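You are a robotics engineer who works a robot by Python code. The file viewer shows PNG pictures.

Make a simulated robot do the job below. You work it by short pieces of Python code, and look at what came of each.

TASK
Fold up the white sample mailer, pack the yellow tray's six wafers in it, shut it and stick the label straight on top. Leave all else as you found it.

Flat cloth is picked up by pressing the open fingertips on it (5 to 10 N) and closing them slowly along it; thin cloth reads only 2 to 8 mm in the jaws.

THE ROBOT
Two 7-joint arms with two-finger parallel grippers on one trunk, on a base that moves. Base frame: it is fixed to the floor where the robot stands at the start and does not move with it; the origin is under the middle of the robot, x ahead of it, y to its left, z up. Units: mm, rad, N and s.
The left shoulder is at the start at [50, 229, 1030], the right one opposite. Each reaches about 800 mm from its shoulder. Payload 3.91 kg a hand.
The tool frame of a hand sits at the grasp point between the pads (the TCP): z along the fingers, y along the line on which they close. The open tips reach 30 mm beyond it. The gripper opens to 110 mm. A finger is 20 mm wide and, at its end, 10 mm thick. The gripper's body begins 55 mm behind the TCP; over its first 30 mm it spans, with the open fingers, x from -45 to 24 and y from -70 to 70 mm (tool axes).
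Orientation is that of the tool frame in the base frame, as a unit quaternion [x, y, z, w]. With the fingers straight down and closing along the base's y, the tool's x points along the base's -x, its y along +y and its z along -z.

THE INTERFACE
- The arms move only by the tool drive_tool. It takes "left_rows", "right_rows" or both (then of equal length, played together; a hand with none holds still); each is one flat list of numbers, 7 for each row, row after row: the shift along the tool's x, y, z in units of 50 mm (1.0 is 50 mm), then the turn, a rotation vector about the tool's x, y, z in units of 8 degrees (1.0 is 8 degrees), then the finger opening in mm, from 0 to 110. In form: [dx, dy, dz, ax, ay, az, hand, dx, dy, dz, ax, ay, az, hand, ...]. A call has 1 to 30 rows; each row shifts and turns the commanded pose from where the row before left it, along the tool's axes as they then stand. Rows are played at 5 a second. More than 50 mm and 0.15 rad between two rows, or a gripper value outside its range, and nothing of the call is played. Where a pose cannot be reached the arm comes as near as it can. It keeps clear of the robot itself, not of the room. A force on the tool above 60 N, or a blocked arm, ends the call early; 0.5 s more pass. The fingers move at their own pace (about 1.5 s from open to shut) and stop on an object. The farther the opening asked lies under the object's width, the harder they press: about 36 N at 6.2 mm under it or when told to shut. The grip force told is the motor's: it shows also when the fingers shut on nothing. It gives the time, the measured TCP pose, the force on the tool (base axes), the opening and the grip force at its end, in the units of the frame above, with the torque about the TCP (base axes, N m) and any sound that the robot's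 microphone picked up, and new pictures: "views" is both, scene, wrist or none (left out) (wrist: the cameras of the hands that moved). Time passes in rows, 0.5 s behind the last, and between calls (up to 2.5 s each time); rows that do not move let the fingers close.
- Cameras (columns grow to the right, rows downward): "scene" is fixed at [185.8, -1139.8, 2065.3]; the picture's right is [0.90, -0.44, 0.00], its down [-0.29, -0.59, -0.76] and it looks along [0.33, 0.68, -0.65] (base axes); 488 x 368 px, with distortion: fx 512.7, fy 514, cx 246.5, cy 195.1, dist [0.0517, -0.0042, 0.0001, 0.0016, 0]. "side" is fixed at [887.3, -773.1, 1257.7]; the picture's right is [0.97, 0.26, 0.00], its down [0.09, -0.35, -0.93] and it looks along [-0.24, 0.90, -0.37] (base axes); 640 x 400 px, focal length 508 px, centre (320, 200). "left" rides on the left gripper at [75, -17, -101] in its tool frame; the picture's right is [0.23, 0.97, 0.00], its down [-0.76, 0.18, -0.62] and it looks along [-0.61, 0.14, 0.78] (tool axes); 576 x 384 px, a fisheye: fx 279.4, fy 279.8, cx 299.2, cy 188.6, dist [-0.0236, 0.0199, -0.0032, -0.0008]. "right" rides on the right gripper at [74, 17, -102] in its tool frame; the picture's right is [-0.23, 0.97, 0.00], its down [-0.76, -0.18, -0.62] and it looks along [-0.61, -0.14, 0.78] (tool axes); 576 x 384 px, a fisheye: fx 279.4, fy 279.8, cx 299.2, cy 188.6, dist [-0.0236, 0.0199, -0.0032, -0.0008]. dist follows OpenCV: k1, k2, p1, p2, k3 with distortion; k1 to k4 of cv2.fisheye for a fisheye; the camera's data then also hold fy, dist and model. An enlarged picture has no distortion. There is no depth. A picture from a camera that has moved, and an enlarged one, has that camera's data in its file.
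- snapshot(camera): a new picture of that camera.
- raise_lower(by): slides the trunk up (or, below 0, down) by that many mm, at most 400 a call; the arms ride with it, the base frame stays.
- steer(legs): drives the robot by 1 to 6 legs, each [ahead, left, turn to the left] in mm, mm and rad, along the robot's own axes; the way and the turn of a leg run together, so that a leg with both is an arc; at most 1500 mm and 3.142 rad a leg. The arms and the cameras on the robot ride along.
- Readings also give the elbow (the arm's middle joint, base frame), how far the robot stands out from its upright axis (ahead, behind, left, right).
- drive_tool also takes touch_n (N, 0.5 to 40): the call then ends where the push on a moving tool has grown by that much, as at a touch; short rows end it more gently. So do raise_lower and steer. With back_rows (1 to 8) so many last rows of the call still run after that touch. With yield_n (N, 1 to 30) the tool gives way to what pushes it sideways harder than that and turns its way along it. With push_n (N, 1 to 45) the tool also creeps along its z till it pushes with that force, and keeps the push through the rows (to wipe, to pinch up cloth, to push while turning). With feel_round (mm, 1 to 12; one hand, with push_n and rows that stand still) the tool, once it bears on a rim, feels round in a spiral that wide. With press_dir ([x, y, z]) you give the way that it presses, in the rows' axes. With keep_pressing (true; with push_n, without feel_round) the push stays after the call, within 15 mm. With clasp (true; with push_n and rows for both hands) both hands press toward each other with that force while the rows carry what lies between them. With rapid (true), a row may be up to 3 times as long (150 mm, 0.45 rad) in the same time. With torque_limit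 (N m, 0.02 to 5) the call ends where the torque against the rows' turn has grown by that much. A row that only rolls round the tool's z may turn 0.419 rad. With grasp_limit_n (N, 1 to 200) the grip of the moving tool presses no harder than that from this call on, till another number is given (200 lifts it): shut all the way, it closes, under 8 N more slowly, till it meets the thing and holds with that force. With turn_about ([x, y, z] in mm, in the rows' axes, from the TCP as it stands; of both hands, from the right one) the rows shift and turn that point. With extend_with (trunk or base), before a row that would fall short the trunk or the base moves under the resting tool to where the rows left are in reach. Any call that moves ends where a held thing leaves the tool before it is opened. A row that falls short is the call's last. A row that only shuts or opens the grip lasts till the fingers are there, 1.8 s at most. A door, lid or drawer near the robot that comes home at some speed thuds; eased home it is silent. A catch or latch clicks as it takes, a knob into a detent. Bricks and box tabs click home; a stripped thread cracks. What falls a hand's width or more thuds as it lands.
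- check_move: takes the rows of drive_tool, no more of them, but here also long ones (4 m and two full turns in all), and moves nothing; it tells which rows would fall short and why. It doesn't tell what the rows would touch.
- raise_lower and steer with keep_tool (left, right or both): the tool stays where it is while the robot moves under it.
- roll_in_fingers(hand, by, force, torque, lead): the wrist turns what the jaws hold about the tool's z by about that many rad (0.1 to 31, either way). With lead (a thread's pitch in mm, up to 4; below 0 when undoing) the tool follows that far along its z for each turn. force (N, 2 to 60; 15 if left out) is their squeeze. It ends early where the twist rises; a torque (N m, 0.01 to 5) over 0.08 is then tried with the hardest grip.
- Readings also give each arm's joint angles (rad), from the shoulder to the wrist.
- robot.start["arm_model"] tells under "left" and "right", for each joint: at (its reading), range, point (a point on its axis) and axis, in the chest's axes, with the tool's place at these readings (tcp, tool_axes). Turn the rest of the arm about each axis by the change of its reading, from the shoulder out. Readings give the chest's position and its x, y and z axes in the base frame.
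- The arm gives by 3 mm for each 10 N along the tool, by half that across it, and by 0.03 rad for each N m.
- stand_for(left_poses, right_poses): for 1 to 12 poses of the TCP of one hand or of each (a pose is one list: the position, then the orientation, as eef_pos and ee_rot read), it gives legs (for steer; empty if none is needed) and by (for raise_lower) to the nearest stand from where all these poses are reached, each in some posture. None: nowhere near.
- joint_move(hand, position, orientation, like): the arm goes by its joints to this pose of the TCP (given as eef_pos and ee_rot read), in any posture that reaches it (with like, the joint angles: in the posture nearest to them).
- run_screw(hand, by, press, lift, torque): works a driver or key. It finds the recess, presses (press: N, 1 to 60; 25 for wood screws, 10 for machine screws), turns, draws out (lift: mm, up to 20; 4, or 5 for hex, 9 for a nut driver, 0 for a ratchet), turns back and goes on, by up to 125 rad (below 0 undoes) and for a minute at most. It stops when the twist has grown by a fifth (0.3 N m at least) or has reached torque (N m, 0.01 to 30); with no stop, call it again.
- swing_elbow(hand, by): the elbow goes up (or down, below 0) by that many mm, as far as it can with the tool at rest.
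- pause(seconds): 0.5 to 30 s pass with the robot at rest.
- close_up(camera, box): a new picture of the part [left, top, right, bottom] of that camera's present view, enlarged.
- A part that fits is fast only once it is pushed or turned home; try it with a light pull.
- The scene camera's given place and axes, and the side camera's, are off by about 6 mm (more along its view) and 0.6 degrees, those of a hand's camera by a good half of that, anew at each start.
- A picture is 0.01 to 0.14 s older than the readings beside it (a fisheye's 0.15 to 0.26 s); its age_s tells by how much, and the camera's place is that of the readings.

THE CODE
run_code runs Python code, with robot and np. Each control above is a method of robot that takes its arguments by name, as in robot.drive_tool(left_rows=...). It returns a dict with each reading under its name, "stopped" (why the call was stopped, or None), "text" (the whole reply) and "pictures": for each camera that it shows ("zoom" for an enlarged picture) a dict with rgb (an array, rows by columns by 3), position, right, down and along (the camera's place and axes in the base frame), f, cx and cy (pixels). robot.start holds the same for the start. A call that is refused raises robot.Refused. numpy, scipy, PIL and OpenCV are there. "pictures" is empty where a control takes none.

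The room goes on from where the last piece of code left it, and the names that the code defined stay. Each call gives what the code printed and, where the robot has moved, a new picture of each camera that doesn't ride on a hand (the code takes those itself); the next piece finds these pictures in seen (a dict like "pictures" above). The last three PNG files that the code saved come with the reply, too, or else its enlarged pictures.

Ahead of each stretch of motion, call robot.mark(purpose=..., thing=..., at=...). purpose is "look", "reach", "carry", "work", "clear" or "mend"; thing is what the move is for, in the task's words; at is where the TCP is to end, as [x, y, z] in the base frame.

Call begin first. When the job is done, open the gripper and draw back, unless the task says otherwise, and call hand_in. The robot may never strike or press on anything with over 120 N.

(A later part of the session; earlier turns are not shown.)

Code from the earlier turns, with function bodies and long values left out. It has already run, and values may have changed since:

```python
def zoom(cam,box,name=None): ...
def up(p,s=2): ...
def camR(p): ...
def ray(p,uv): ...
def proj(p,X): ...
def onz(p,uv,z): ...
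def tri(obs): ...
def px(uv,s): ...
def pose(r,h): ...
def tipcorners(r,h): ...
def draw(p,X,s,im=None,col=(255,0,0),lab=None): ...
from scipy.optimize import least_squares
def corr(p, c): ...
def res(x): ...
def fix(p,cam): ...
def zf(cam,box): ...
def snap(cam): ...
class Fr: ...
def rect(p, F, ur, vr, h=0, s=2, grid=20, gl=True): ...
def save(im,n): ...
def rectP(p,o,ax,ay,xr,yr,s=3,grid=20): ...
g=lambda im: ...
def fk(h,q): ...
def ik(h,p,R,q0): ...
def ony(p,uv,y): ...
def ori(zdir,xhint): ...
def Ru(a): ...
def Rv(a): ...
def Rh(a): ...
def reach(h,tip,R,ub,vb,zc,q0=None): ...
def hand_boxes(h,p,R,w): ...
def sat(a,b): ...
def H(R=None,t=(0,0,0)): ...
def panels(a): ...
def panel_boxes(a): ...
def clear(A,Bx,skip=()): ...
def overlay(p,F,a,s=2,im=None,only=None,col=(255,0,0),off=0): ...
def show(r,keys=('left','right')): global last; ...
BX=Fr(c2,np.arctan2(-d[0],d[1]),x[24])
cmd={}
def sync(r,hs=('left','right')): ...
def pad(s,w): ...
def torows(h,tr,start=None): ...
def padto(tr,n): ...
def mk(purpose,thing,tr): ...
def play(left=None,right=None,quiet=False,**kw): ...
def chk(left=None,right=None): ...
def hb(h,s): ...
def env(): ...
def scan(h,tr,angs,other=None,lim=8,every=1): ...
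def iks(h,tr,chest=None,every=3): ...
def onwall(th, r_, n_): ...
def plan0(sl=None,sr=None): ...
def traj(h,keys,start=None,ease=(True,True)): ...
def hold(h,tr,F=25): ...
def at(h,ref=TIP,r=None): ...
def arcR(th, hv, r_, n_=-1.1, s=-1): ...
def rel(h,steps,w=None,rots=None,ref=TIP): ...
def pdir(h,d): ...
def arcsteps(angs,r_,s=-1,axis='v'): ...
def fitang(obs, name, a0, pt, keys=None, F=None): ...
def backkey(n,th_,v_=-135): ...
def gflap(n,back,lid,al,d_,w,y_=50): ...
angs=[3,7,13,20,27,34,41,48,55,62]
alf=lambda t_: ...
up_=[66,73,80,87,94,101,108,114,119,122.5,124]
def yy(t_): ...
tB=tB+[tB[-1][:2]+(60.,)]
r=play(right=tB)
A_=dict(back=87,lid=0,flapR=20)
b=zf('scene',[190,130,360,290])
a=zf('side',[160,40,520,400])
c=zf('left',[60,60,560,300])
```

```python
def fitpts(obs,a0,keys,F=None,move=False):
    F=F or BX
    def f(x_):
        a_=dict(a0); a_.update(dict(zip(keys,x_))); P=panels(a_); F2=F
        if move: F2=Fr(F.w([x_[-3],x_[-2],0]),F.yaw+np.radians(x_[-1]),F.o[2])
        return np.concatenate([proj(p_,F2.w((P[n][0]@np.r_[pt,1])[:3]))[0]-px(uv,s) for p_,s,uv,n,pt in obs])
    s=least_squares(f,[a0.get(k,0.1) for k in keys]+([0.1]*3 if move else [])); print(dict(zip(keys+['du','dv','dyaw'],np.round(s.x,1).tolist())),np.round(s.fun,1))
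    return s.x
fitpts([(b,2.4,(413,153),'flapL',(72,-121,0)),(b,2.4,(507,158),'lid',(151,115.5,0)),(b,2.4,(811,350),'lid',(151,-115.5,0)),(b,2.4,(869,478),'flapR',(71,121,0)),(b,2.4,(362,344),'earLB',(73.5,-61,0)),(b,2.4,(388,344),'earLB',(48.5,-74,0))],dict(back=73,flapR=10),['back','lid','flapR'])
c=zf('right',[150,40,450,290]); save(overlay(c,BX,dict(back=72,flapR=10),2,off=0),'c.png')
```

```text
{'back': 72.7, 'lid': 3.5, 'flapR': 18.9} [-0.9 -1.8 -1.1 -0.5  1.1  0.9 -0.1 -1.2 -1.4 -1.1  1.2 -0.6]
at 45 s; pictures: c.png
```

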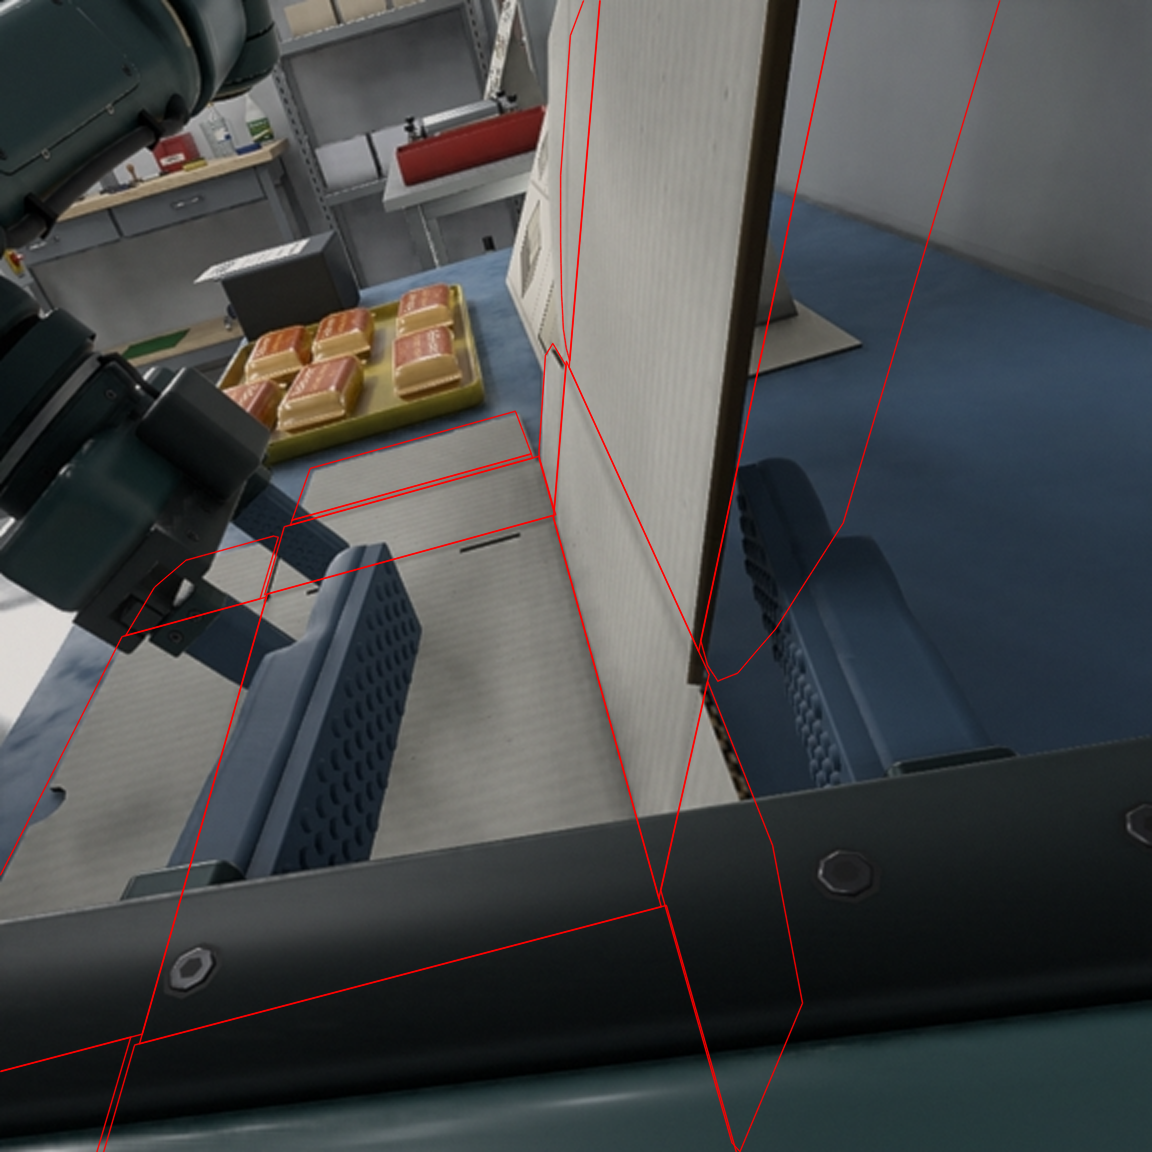

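```python
def gflap2(n,back,lid,al,w,d_=26,y_=44,tl=22):
    M=panels(dict(back=back,lid=lid,flapR=al))['flapR'][0]; t_=np.radians(tl)
    p_=(M@[d_,y_,0,1])[:3]; R_=ori(-M[:3,0]*np.cos(t_)-M[:3,1]*np.sin(t_),M[:3,1]); return (n,p_,R_,w)
tA=traj('right',[gflap2(4,80,3,14,16)]); tA=tA+[tA[-1][:2]+(0.,)]
up_=[84,91,99,107,115,123,130,136,140,142]
lam=lambda t_:np.interp(t_,[80,105,142],[3,0,-26]); alf=lambda t_:np.interp(t_,[80,142],[14,5])
tB=traj('right',[gflap2(1,t_,lam(t_),alf(t_),0,y_=np.interp(t_,[80,142],[44,43])) for t_ in up_],start=tA[-1]); tB=padto(tB,11)
_=torows('right',tA+tB); chk(right=tA+tB); iks('right',tA+tB,every=5)
print([q for q in clear(hb('right',tB[-1]),panel_boxes(dict(back=142,lid=-26,flapR=5))+env()) if q[0]<20 and q[2]!='flapR'])
print(clear(hb('left',cmd['left']),panel_boxes(dict(back=140,lid=-22,flapR=5)))[:8])
mk('work',"fold up the mailer's back wall",tB)
r=play(right=tA+tB); print(BX.R.inv().apply(r['left_contact_force']))
A_=dict(back=138,lid=-22,flapR=5)
b=zf('scene',[170,130,340,290]); save(overlay(b,BX,A_,2.4,off=0),'b.png')
a=zf('side',[160,80,480,400]); save(overlay(a,BX,A_,2,off=0),'a.png')
c=zf('left',[60,60,560,300]); save(overlay(c,BX,A_,2,off=0),'c.png')
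```

```text
every row is in reach
0 [0.38, 0.82, -0.3, 1.64, -0.88, 1.18, -1.28] 0.0 elbow [-246.7 -418.9  101.7]
5 [0.51, 0.93, -0.42, 1.77, -1.12, 1.13, -0.97] 0.0 elbow [-235.  -440.7  137.6]
10 [0.05, 0.94, -0.09, 2.02, -1.13, 1.03, -1.44] 0.0 elbow [-315.5 -445.   111.6]
15 [-0.08, 0.91, -0.02, 2.05, -1.13, 1.04, -1.61] 0.0 elbow [-339.5 -440.5  103.7]
15 [-0.08, 0.91, -0.02, 2.05, -1.13, 1.04, -1.61] 0.0 elbow [-339.5 -440.5  103.7]
[]
[(-1.3, 'f+', 'base'), (-1.2, 'f-', 'base'), (2.0, 'motor', 'lid'), (7.1, 'knuckle', 'tuck'), (8.1, 'knuckle', 'lid'), (8.9, 'wrist', 'lid'), (10.0, 'wrist', 'tuck'), (22.9, 'body', 'lid')]
t 48.9 stopped: None
right tip [  -2.7 -140.4   90.4] z [0.27, 0.92, -0.28] x [-0.38, 0.37, 0.85] F [ 7.3 -1.6 14.4] w 2.3 36.1 elb [-336.8 -458.6  130.8] q [-0.09, 1.02, -0.08, 2.06, -1.03, 0.92, -1.68]
["right joints allow a turn about the tool's z of: [5.236, -1.396]", 'the left forearm leant on something, up to 6 N']
   right meas-cmd [ 2.  -0.4  5.1] [ 0.9 -1.  -1.5] tq [0.17, -0.06, -0.66]
[-1.3  2.7 30.4]
at 49 s; pictures: scene, side, b.png, a.png, c.png
```

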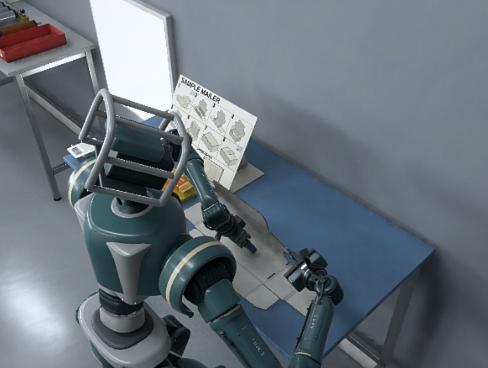

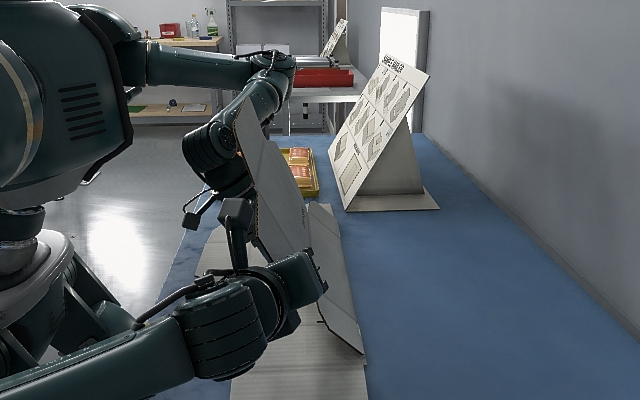

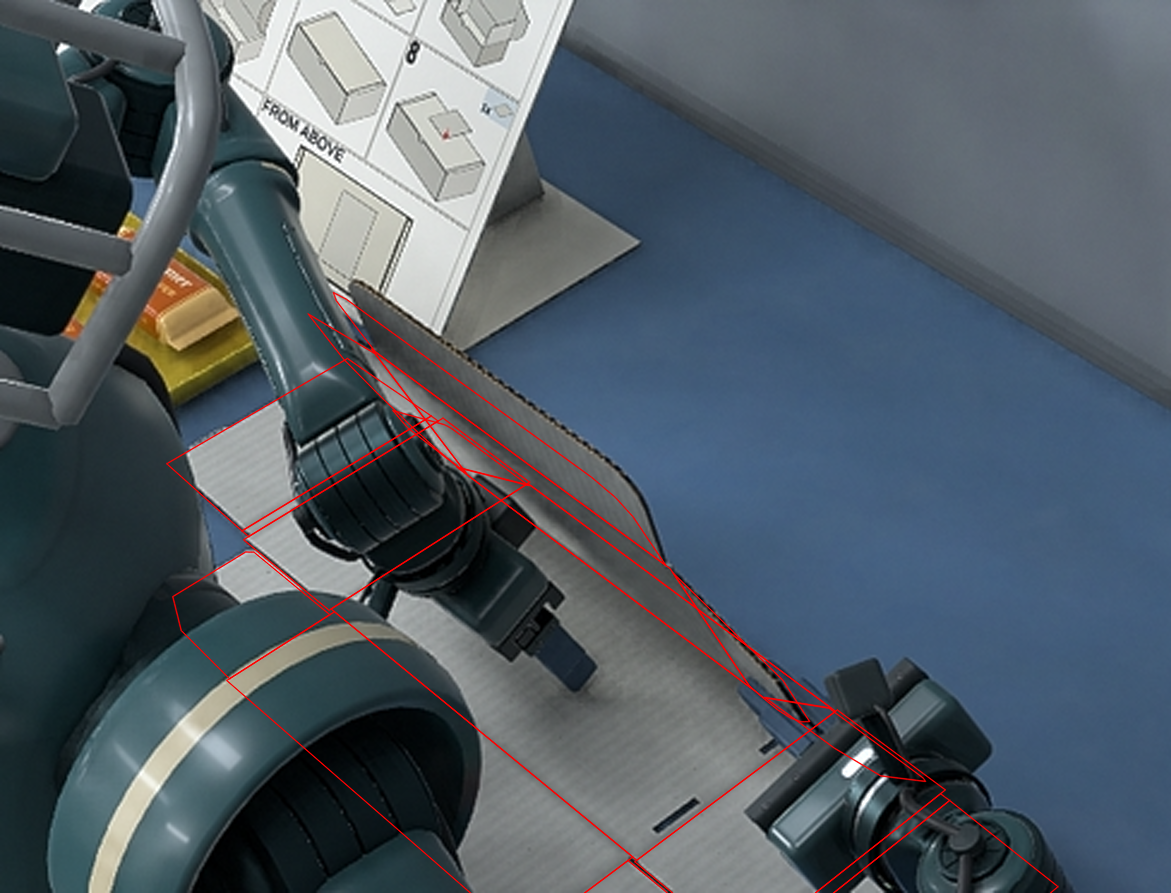

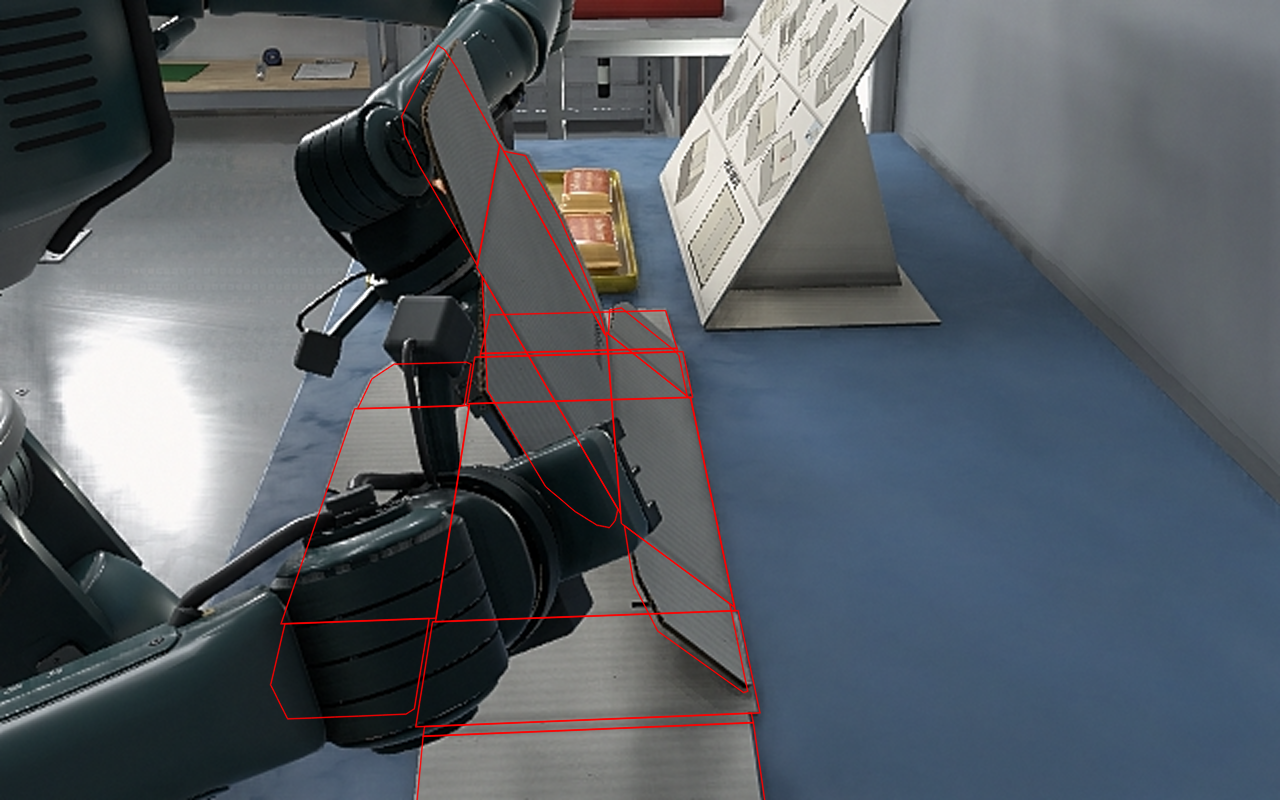

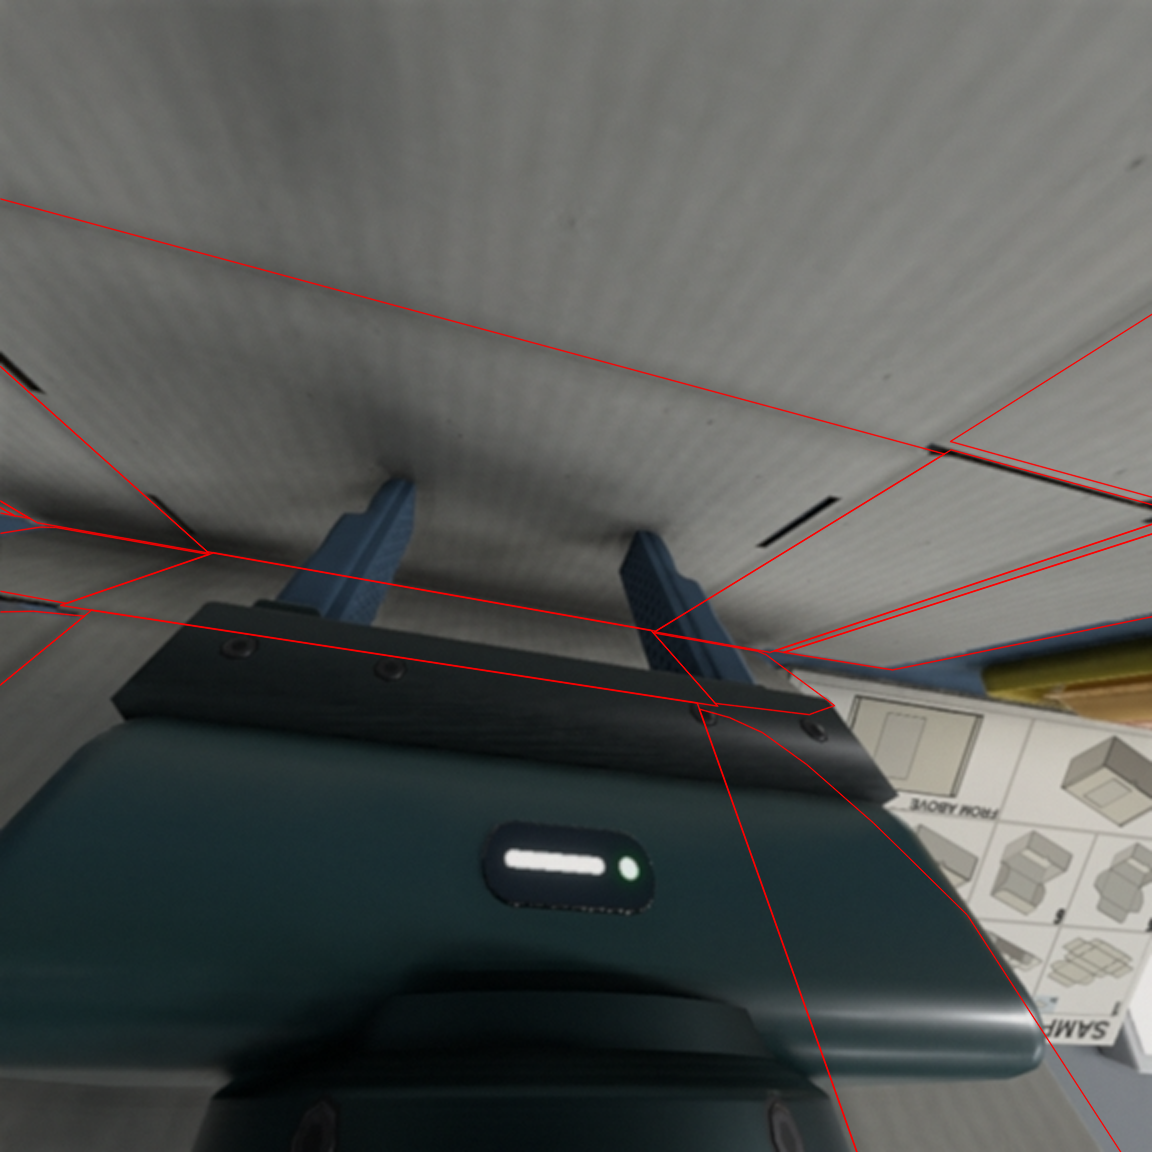

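```python
ks=[gflap2(1,t_,l_,np.interp(t_,[85,142],[14,5]),w_,y_=43) for t_,l_,w_ in [(138,-22,0),(131,-16,0),(123,-9,0),(115,-4,0),(107,-2,0),(99,-2,0),(92,-2,20),(87,-2,50),(84,-2,80)]]
tB=traj('right',ks); tB=padto(tB,12)
mk('clear',"mailer's back wall",tB)
r=play(right=tB); print(BX.R.inv().apply(r['left_contact_force']))
A_=dict(back=84,lid=-2,flapR=19)
b=zf('scene',[190,130,360,290]); save(overlay(b,BX,A_,2.4,off=0),'b.png')
a=zf('side',[160,40,520,400]); save(overlay(a,BX,A_,2,off=0),'a.png')
c=zf('right',[100,40,500,340]); save(overlay(c,BX,A_,2,off=0),'c.png')
```

```text
t 51.7 stopped: None
right tip [  86.2 -137.9  120. ] z [0.17, 0.9, -0.39] x [0.21, 0.36, 0.91] F [-0.1  0.7  0.2] w 79.9 0.1 elb [-228.2 -443.7  146.4] q [0.56, 0.95, -0.48, 1.74, -1.09, 1.13, -0.92]
["right joints allow a turn about the tool's z of: [4.189, -2.094]", 'the left forearm leant on something, up to 5 N']
   right meas-cmd [ 0.6  1.2 -0.8] [ 0.5 -0.3  0. ] tq [-0.02, -0.0, -0.02]
[-4.1  3.9 28.6]
at 52 s; pictures: scene, side, b.png, a.png, c.png
```

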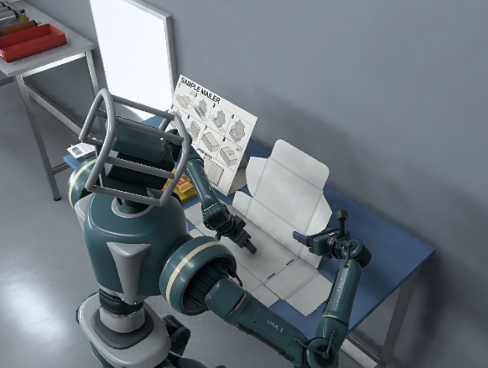

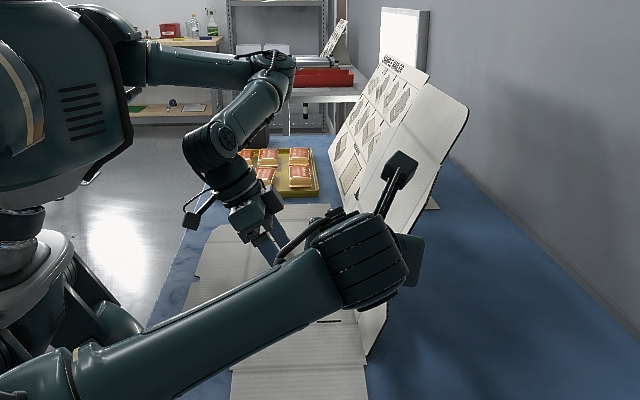

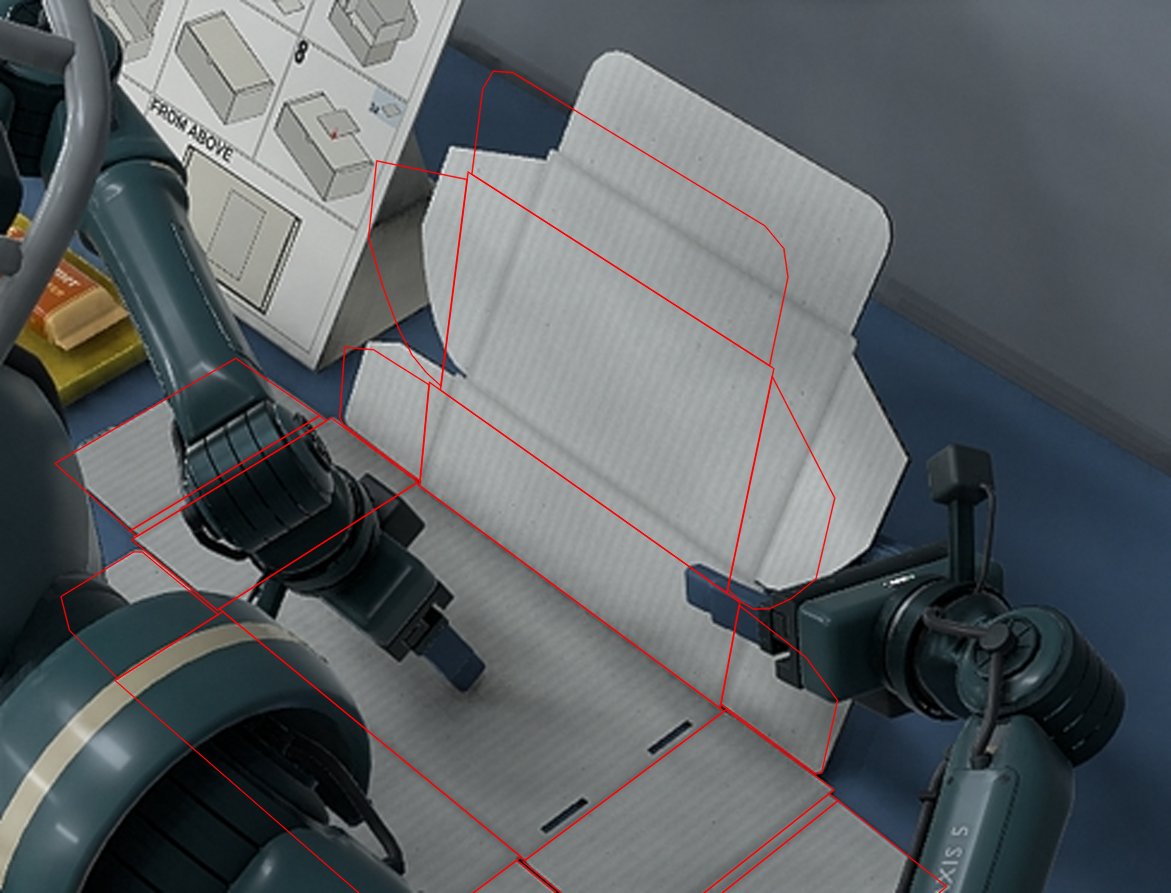

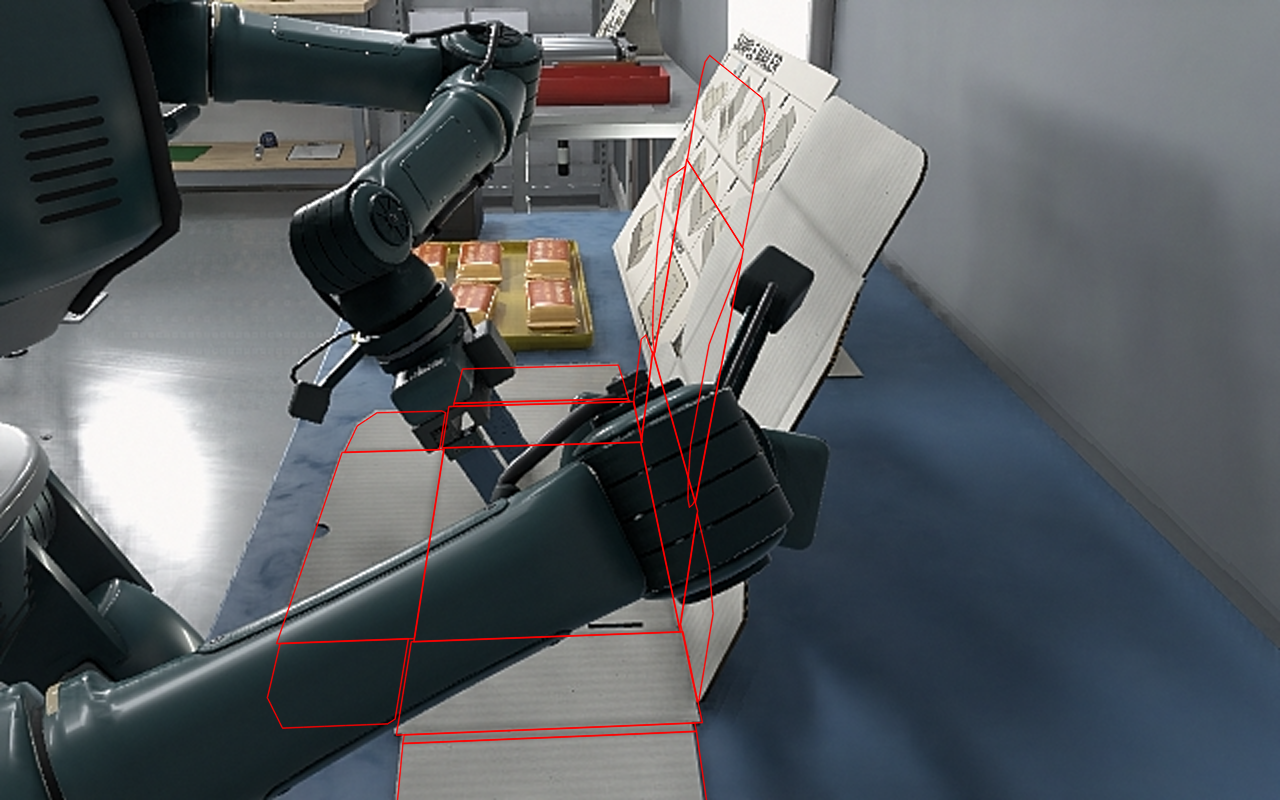

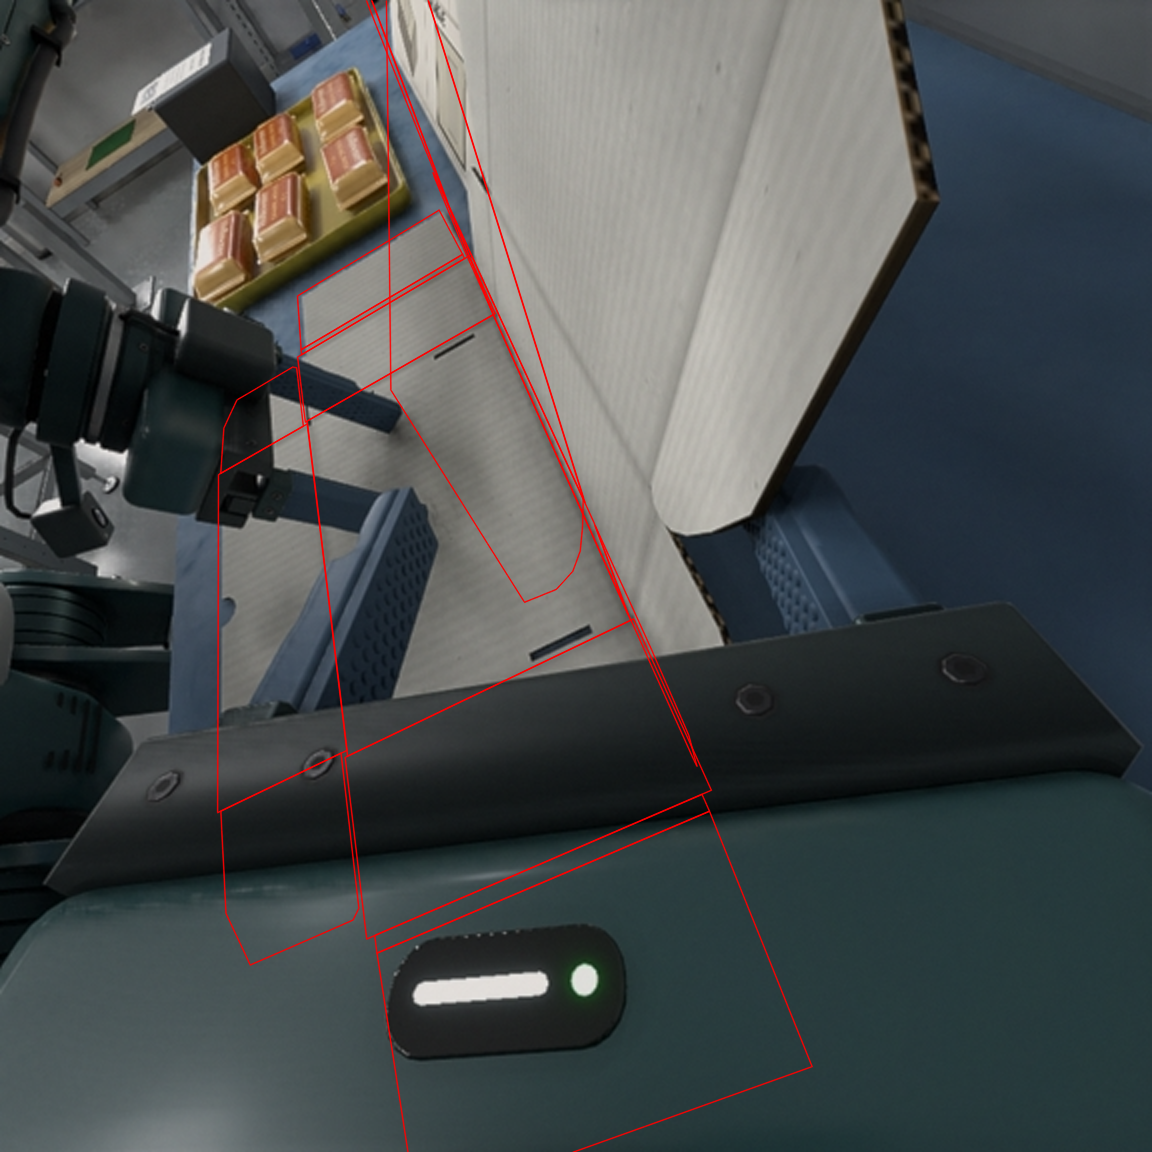

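```python
xx=fitpts([(b,2.4,(451,146),'flapL',(71,-121,0)),(b,2.4,(552,151),'lid',(151,115.5,0)),(b,2.4,(855,339),'lid',(151,-115.5,0)),(b,2.4,(909,459),'flapR',(71,121,0)),(b,2.4,(368,341),'earLB',(73.5,-61,0)),(b,2.4,(401,344),'earLB',(48.5,-74,0)),(c,2,(928,197),'flapR',(71,121,0)),(a,2,(864,279),'lid',(151,-115.5,0)),(c,2,(668,526),'back',(79,-123.5,0))],dict(back=65,flapR=15),['back','lid','flapR'])
A_=dict(back=xx[0],lid=xx[1],flapR=xx[2])
p_,R_=pose(last,'right'); print(clear(hand_boxes('right',BX.l(p_),BX.R.inv()*R_,80),panel_boxes(A_))[:4])
c2=zf('right',[330,130,450,250]); save(g(up(c2,1.5)),'c.png')
```

```text
{'back': 65.0, 'lid': 1.4, 'flapR': 15.4} [ -0.9  -1.2  -2.   -0.8  -0.1   0.6   1.6  -0.8   0.   -0.7   0.5  -1.6  -0.2  -1.6  -0.7   0.5  -2.2 -13.3]
[(-3.4, 'F+', 'flapR'), (-2.1, 'f+', 'flapR'), (-1.3, 'F+', 'flapR'), (-1.3, 'f+', 'flapR')]
at 52 s; pictures: c.png
```

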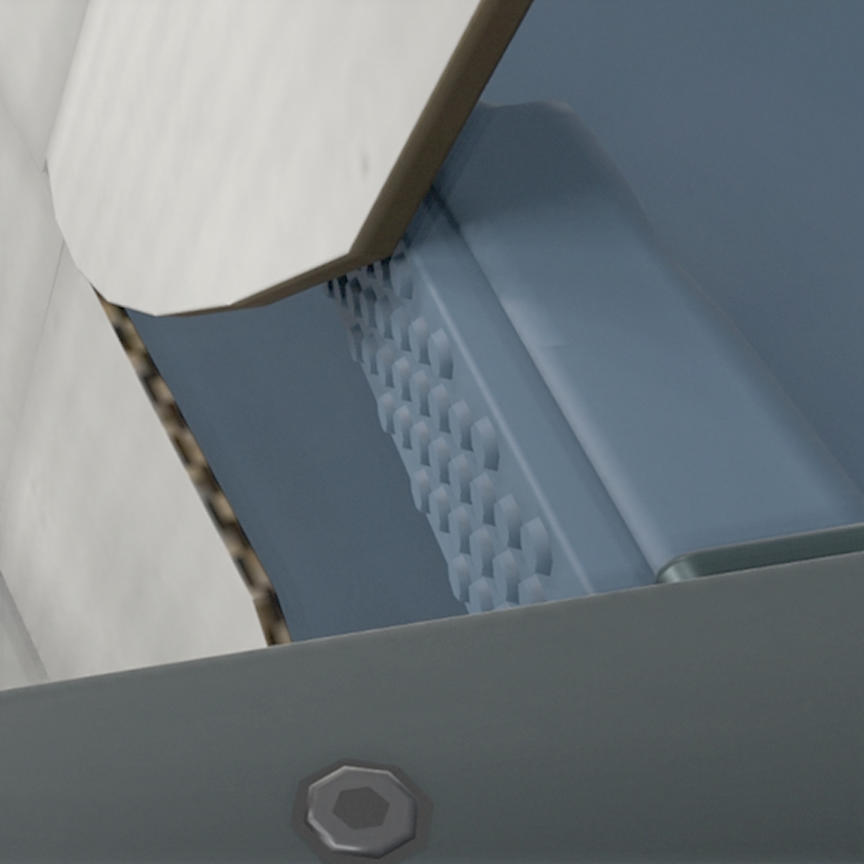

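```python
Rn=BX.R.inv()*cmd['right'][1]; RE=ori((0.10,0.88,-0.46),(0.3,0.4,0.9))
tr_=traj('right',[(3,(104,-175,118),Rn,80),(3,(108,-215,108),Rn,70),(4,(112,-222,55),RE,0)])
scan('right',tr_,dict(back=58,flapR=12))
mk('reach',"mailer's right back ear",tr_)
r=play(right=tr_)
A_=dict(back=60,flapR=12)
b=zf('scene',[190,130,360,290]); save(overlay(b,BX,A_,2.4,off=0),'b.png')
c=zf('right',[100,40,500,340]); save(overlay(c,BX,A_,2,off=0),'c.png')
```

```text
0 [(-6.0, 'f+', 'flapR'), (-2.7, 'f+', 'flapR'), (1.0, 'f+', 'flapR'), (1.3, 'F+', 'flapR')]
1 [(-6.5, 'f+', 'flapR'), (-4.4, 'f+', 'flapR'), (6.8, 'f+', 'flapR')]
2 [(3.4, 'f+', 'flapR'), (7.3, 'f+', 'flapR')]
t 54.2 stopped: None
right tip [ 109.9 -223.    55.1] z [0.1, 0.88, -0.45] x [0.29, 0.41, 0.86] F [ 0.5  0.4 -0.3] w 0.0 25.1 elb [-210.3 -433.7  145.5] q [0.62, 0.9, -0.52, 1.34, -1.06, 1.4, -1.16]
["right joints allow a turn about the tool's z of: [4.363, -1.92]"]
   right meas-cmd [-2.1 -1.1 -0.1] [ 0.4 -0.2  0.1] tq [-0.03, 0.01, -0.02]
at 54 s; pictures: scene, side, b.png, c.png
```

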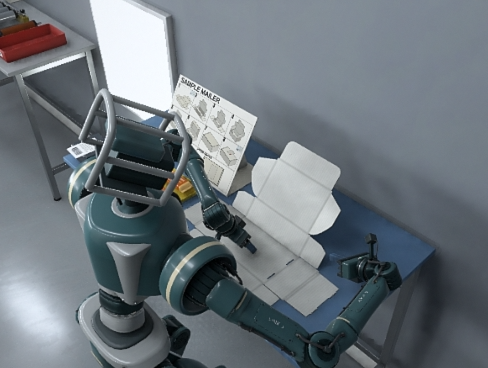

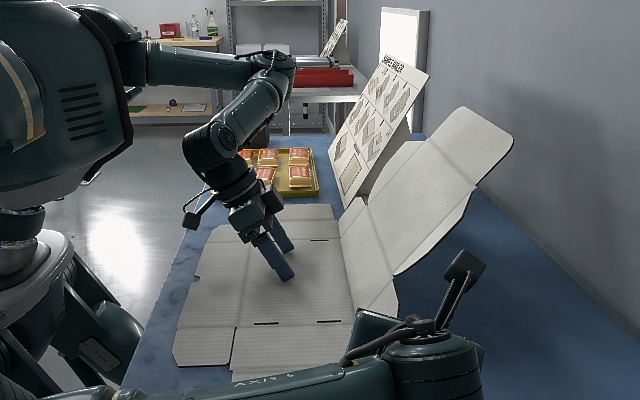

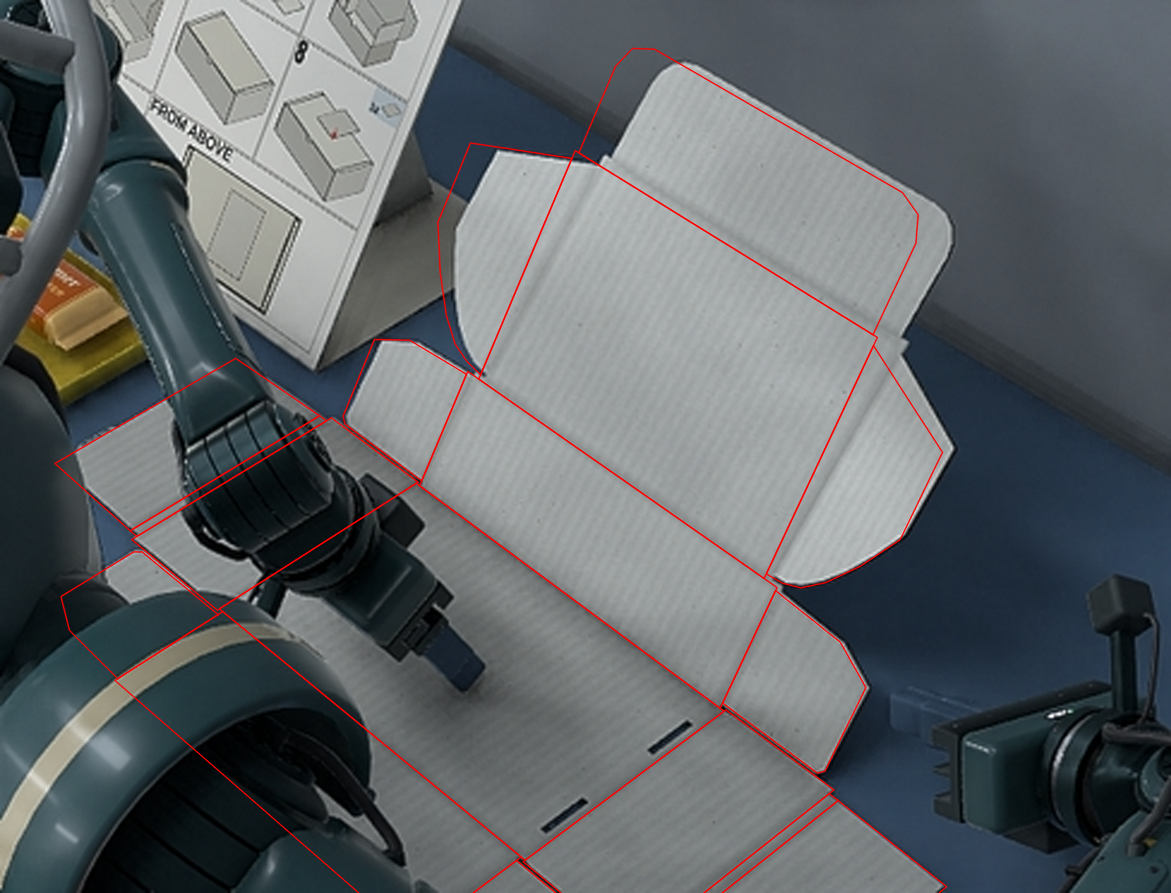

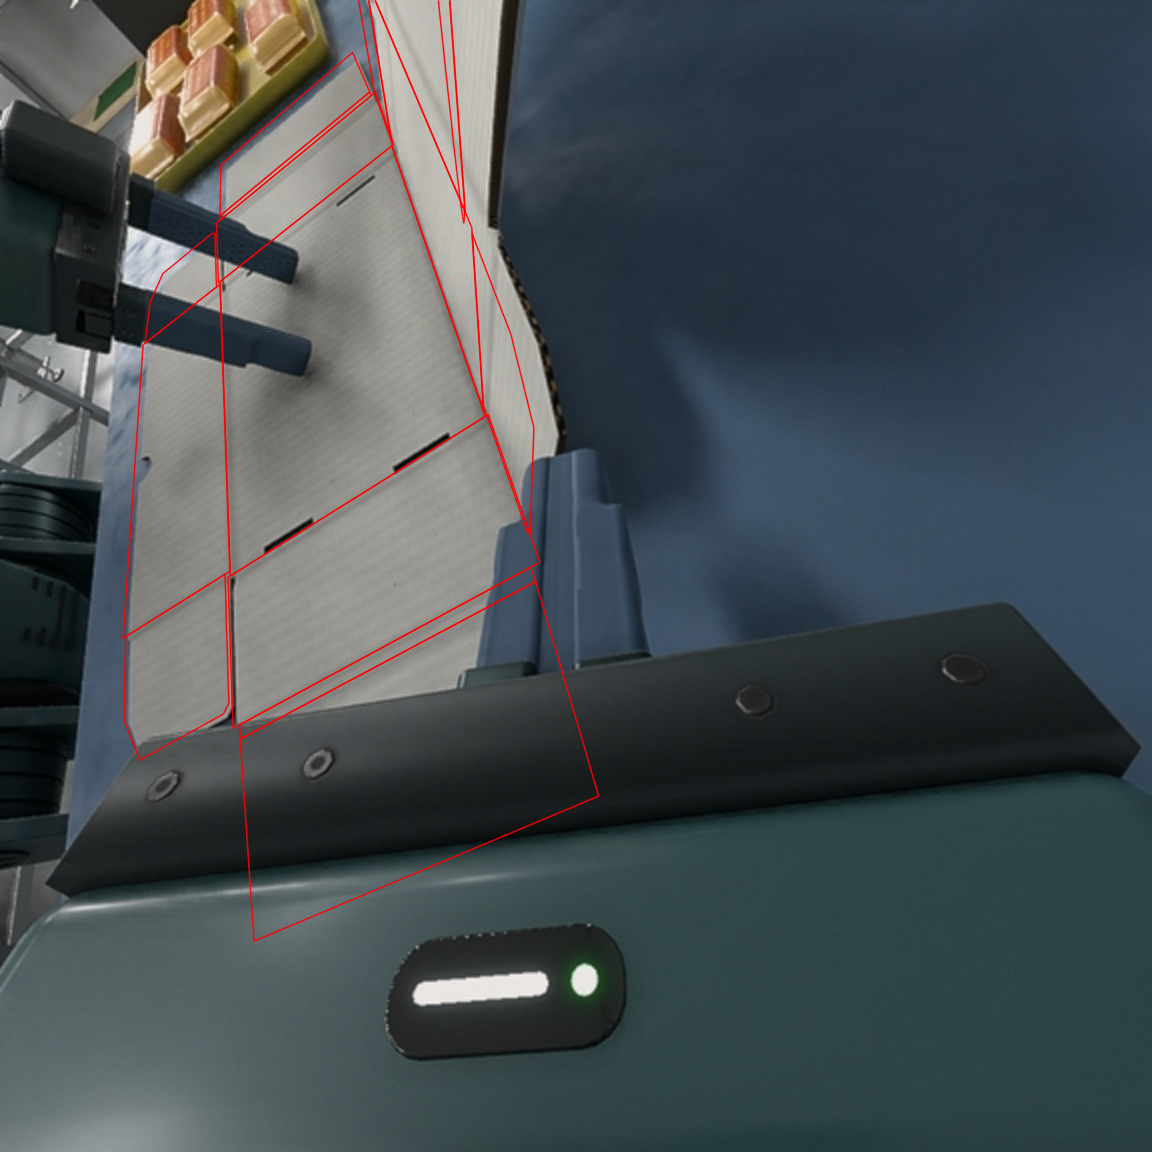

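```python
a=zf('side',[160,80,540,380]); save(overlay(a,BX,dict(back=57,lid=-5,flapR=14),2,off=0),'a.png')
xx=fitpts([(b,2.4,(498,152),'flapL',(71,-121,0)),(b,2.4,(605,157),'lid',(151,115.5,0)),(b,2.4,(908,342),'lid',(151,-115.5,0)),(b,2.4,(955,448),'flapR',(71,121,0)),(b,2.4,(378,340),'earLB',(73.5,-61,0)),(b,2.4,(413,342),'earLB',(48.5,-74,0)),(b,2.4,(868,687),'earRB',(73.5,61,0)),(b,2.4,(848,644),'earRB',(48.5,74,0)),(c,2,(503,245),'back',(78,-123.5,0))],dict(back=58,flapR=15),['back','lid','flapR'])
```

```text
{'back': 52.7, 'lid': -1.2, 'flapR': 19.7} [ 0.4 -1.5 -0.3 -0.8 -0.  -0.1  0.5 -1.4  1.6 -0.1  2.4 -0.6  1.9 -0.2  0.2 -1.1 -0.9 -7.8]
at 54 s; pictures: a.png
```

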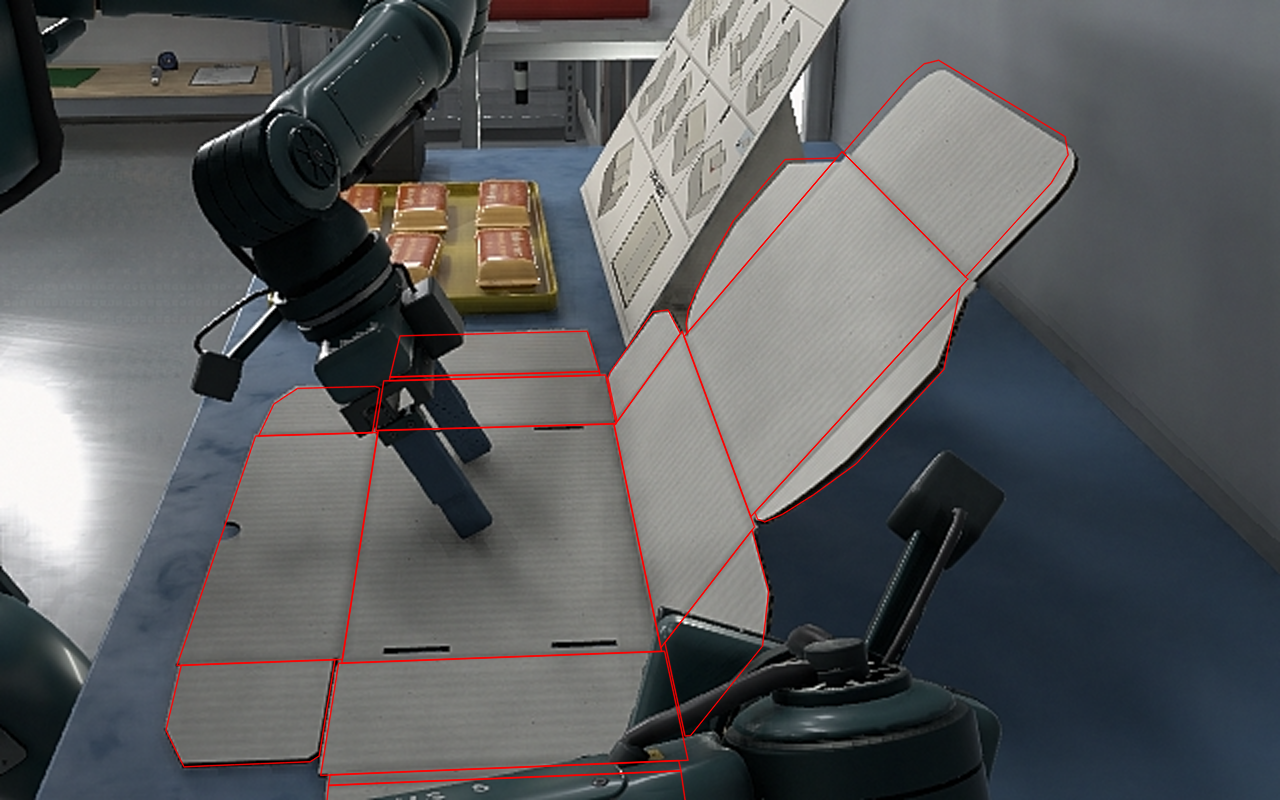

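```python
ST=dict(back=56.5,lid=-6,flapR=19)
def wpt(th_,r_,v_,n_,sg=1):
    u_,h_=onwall(th_,r_,n_); return (sg*u_,v_,h_)
RE2=ori((0.22,0.80,-0.56),(0.3,0.5,0.8))
path=[(2,45,-203,-21,RE),(2,45,-178,-17,RE),(2,44,-170,10,RE),(2,42,-156,33,RE),(2,38,-128,50,RE2),(2,35,-101,49,RE2),(2,33,-83,37,RE2),(2,32,-72,23,RE2),(1,32,-72,23,RE2),(2,36,-92,52,RE2),(3,45,-150,80,RE2)]
tr_=traj('right',[(n_,wpt(56.5,r_,v_,m_),R_,0) for n_,r_,v_,m_,R_ in path])
eps=[0,0,0,0,5,20,35,50,70,85,100,118,133,146,157,165,165,150,130,100,80,65]
scan('right',tr_,lambda i:dict(ST,earRB=eps[i])); chk(right=tr_); _=torows('right',tr_)
```

```text
1 [(7.4, 'f-', 'earRB')]
2 [(1.5, 'f-', 'earRB')]
3 [(-5.3, 'f-', 'earRB'), (1.1, 'F-', 'earRB'), (3.3, 'F+', 'earRB'), (4.0, 'f+', 'earRB')]
4 [(-11.1, 'f-', 'earRB'), (-1.8, 'f+', 'earRB'), (-1.4, 'F+', 'earRB'), (-1.3, 'F-', 'earRB')]
5 [(-8.4, 'f-', 'earRB'), (-1.8, 'F-', 'earRB'), (0.2, 'F+', 'earRB'), (1.0, 'f+', 'earRB')]
6 [(-9.4, 'f-', 'earRB'), (-0.7, 'f+', 'earRB'), (-0.5, 'F-', 'earRB'), (5.4, 'F+', 'earRB')]
7 [(-10.0, 'f-', 'earRB'), (-2.5, 'f+', 'earRB'), (3.2, 'F-', 'earRB')]
8 [(-8.8, 'f-', 'earRB'), (-3.1, 'f+', 'earRB')]
9 [(-10.6, 'f-', 'earRB'), (-6.4, 'f+', 'earRB')]
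10 [(-8.8, 'f-', 'earRB'), (-6.9, 'f+', 'earRB')]
11 [(-2.7, 'f+', 'earRB'), (-1.7, 'f-', 'earRB')]
12 [(-0.5, 'f+', 'earRB'), (2.7, 'f-', 'earRB')]
13 [(0.4, 'f+', 'earRB'), (5.5, 'f-', 'earRB')]
14 [(-0.5, 'f+', 'earRB'), (5.9, 'f-', 'earRB'), (7.5, 'body', 'flapR')]
15 [(-0.6, 'f+', 'earRB'), (4.0, 'body', 'flapR'), (6.7, 'f-', 'earRB')]
16 [(-0.6, 'f+', 'earRB'), (4.0, 'body', 'flapR'), (6.7, 'f-', 'earRB')]
17 [(-0.2, 'f+', 'earRB'), (5.4, 'f-', 'earRB')]
18 [(2.6, 'f+', 'earRB'), (5.3, 'f-', 'earRB')]
19 [(-7.4, 'f-', 'earRB'), (-6.3, 'f+', 'earRB')]
20 [(-4.4, 'f+', 'earRB'), (1.5, 'f-', 'earRB')]
21 [(4.1, 'f+', 'earRB')]
every row is in reach
at 54 s; pictures: scene, side
```

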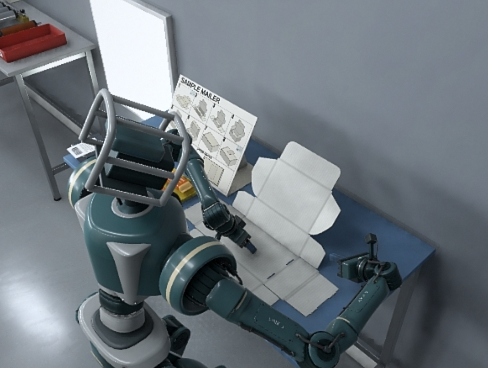

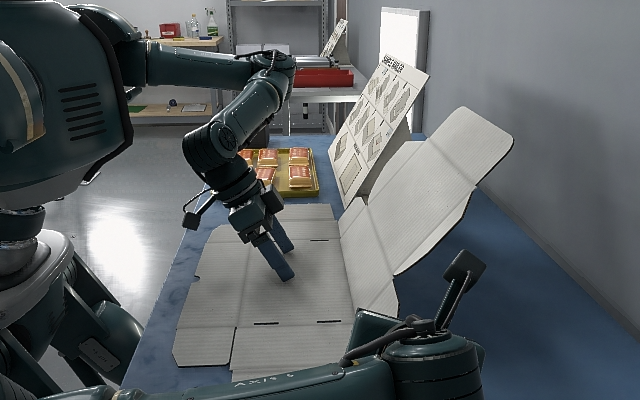

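```python
mk('work',"fold in the mailer's right back ear",tr_[:17])
r=play(right=tr_[:17])
b=zf('scene',[215,190,335,290]); save(overlay(b,BX,dict(ST,earRB=160),2.4,off=0),'a.png')
mk('clear',"mailer's right back ear",tr_)
r=play(right=tr_[17:])
b=zf('scene',[215,190,335,290]); save(overlay(b,BX,dict(ST,earRB=65),2.4,off=0),'b.png')
c=zf('right',[100,0,500,300]); save(overlay(c,BX,dict(ST,earRB=65),2,off=0),'c.png')
```

```text
t 57.7 stopped: None
right tip [ 73.5 -72.   38.8] z [0.22, 0.8, -0.55] x [0.29, 0.49, 0.82] F [-0.8 -0.8  0.8] w 0.0 25.0 elb [-214.  -419.7  123.6] q [0.56, 0.86, -0.7, 1.87, -1.5, 0.95, -0.63]
["right joints allow a turn about the tool's z of: [3.665, -2.269]"]
   right meas-cmd [-2.5 -0.1  0.7] [ 0.3 -0.2  0.2] tq [-0.02, -0.02, -0.01]
t 59.1 stopped: None
right tip [  33.6 -148.6   82.5] z [0.22, 0.81, -0.55] x [0.29, 0.48, 0.82] F [0.1 0.5 0. ] w 0.0 25.4 elb [-273.4 -474.4  178.2] q [0.41, 1.15, -0.5, 2.0, -1.22, 0.97, -0.75]
["right joints allow a turn about the tool's z of: [3.84, -2.269]"]
   right meas-cmd [-2.   1.2  2. ] [ 0.5 -0.3  0.3] tq [-0.04, -0.01, 0.0]
at 59 s; pictures: scene, side, a.png, b.png, c.png
```

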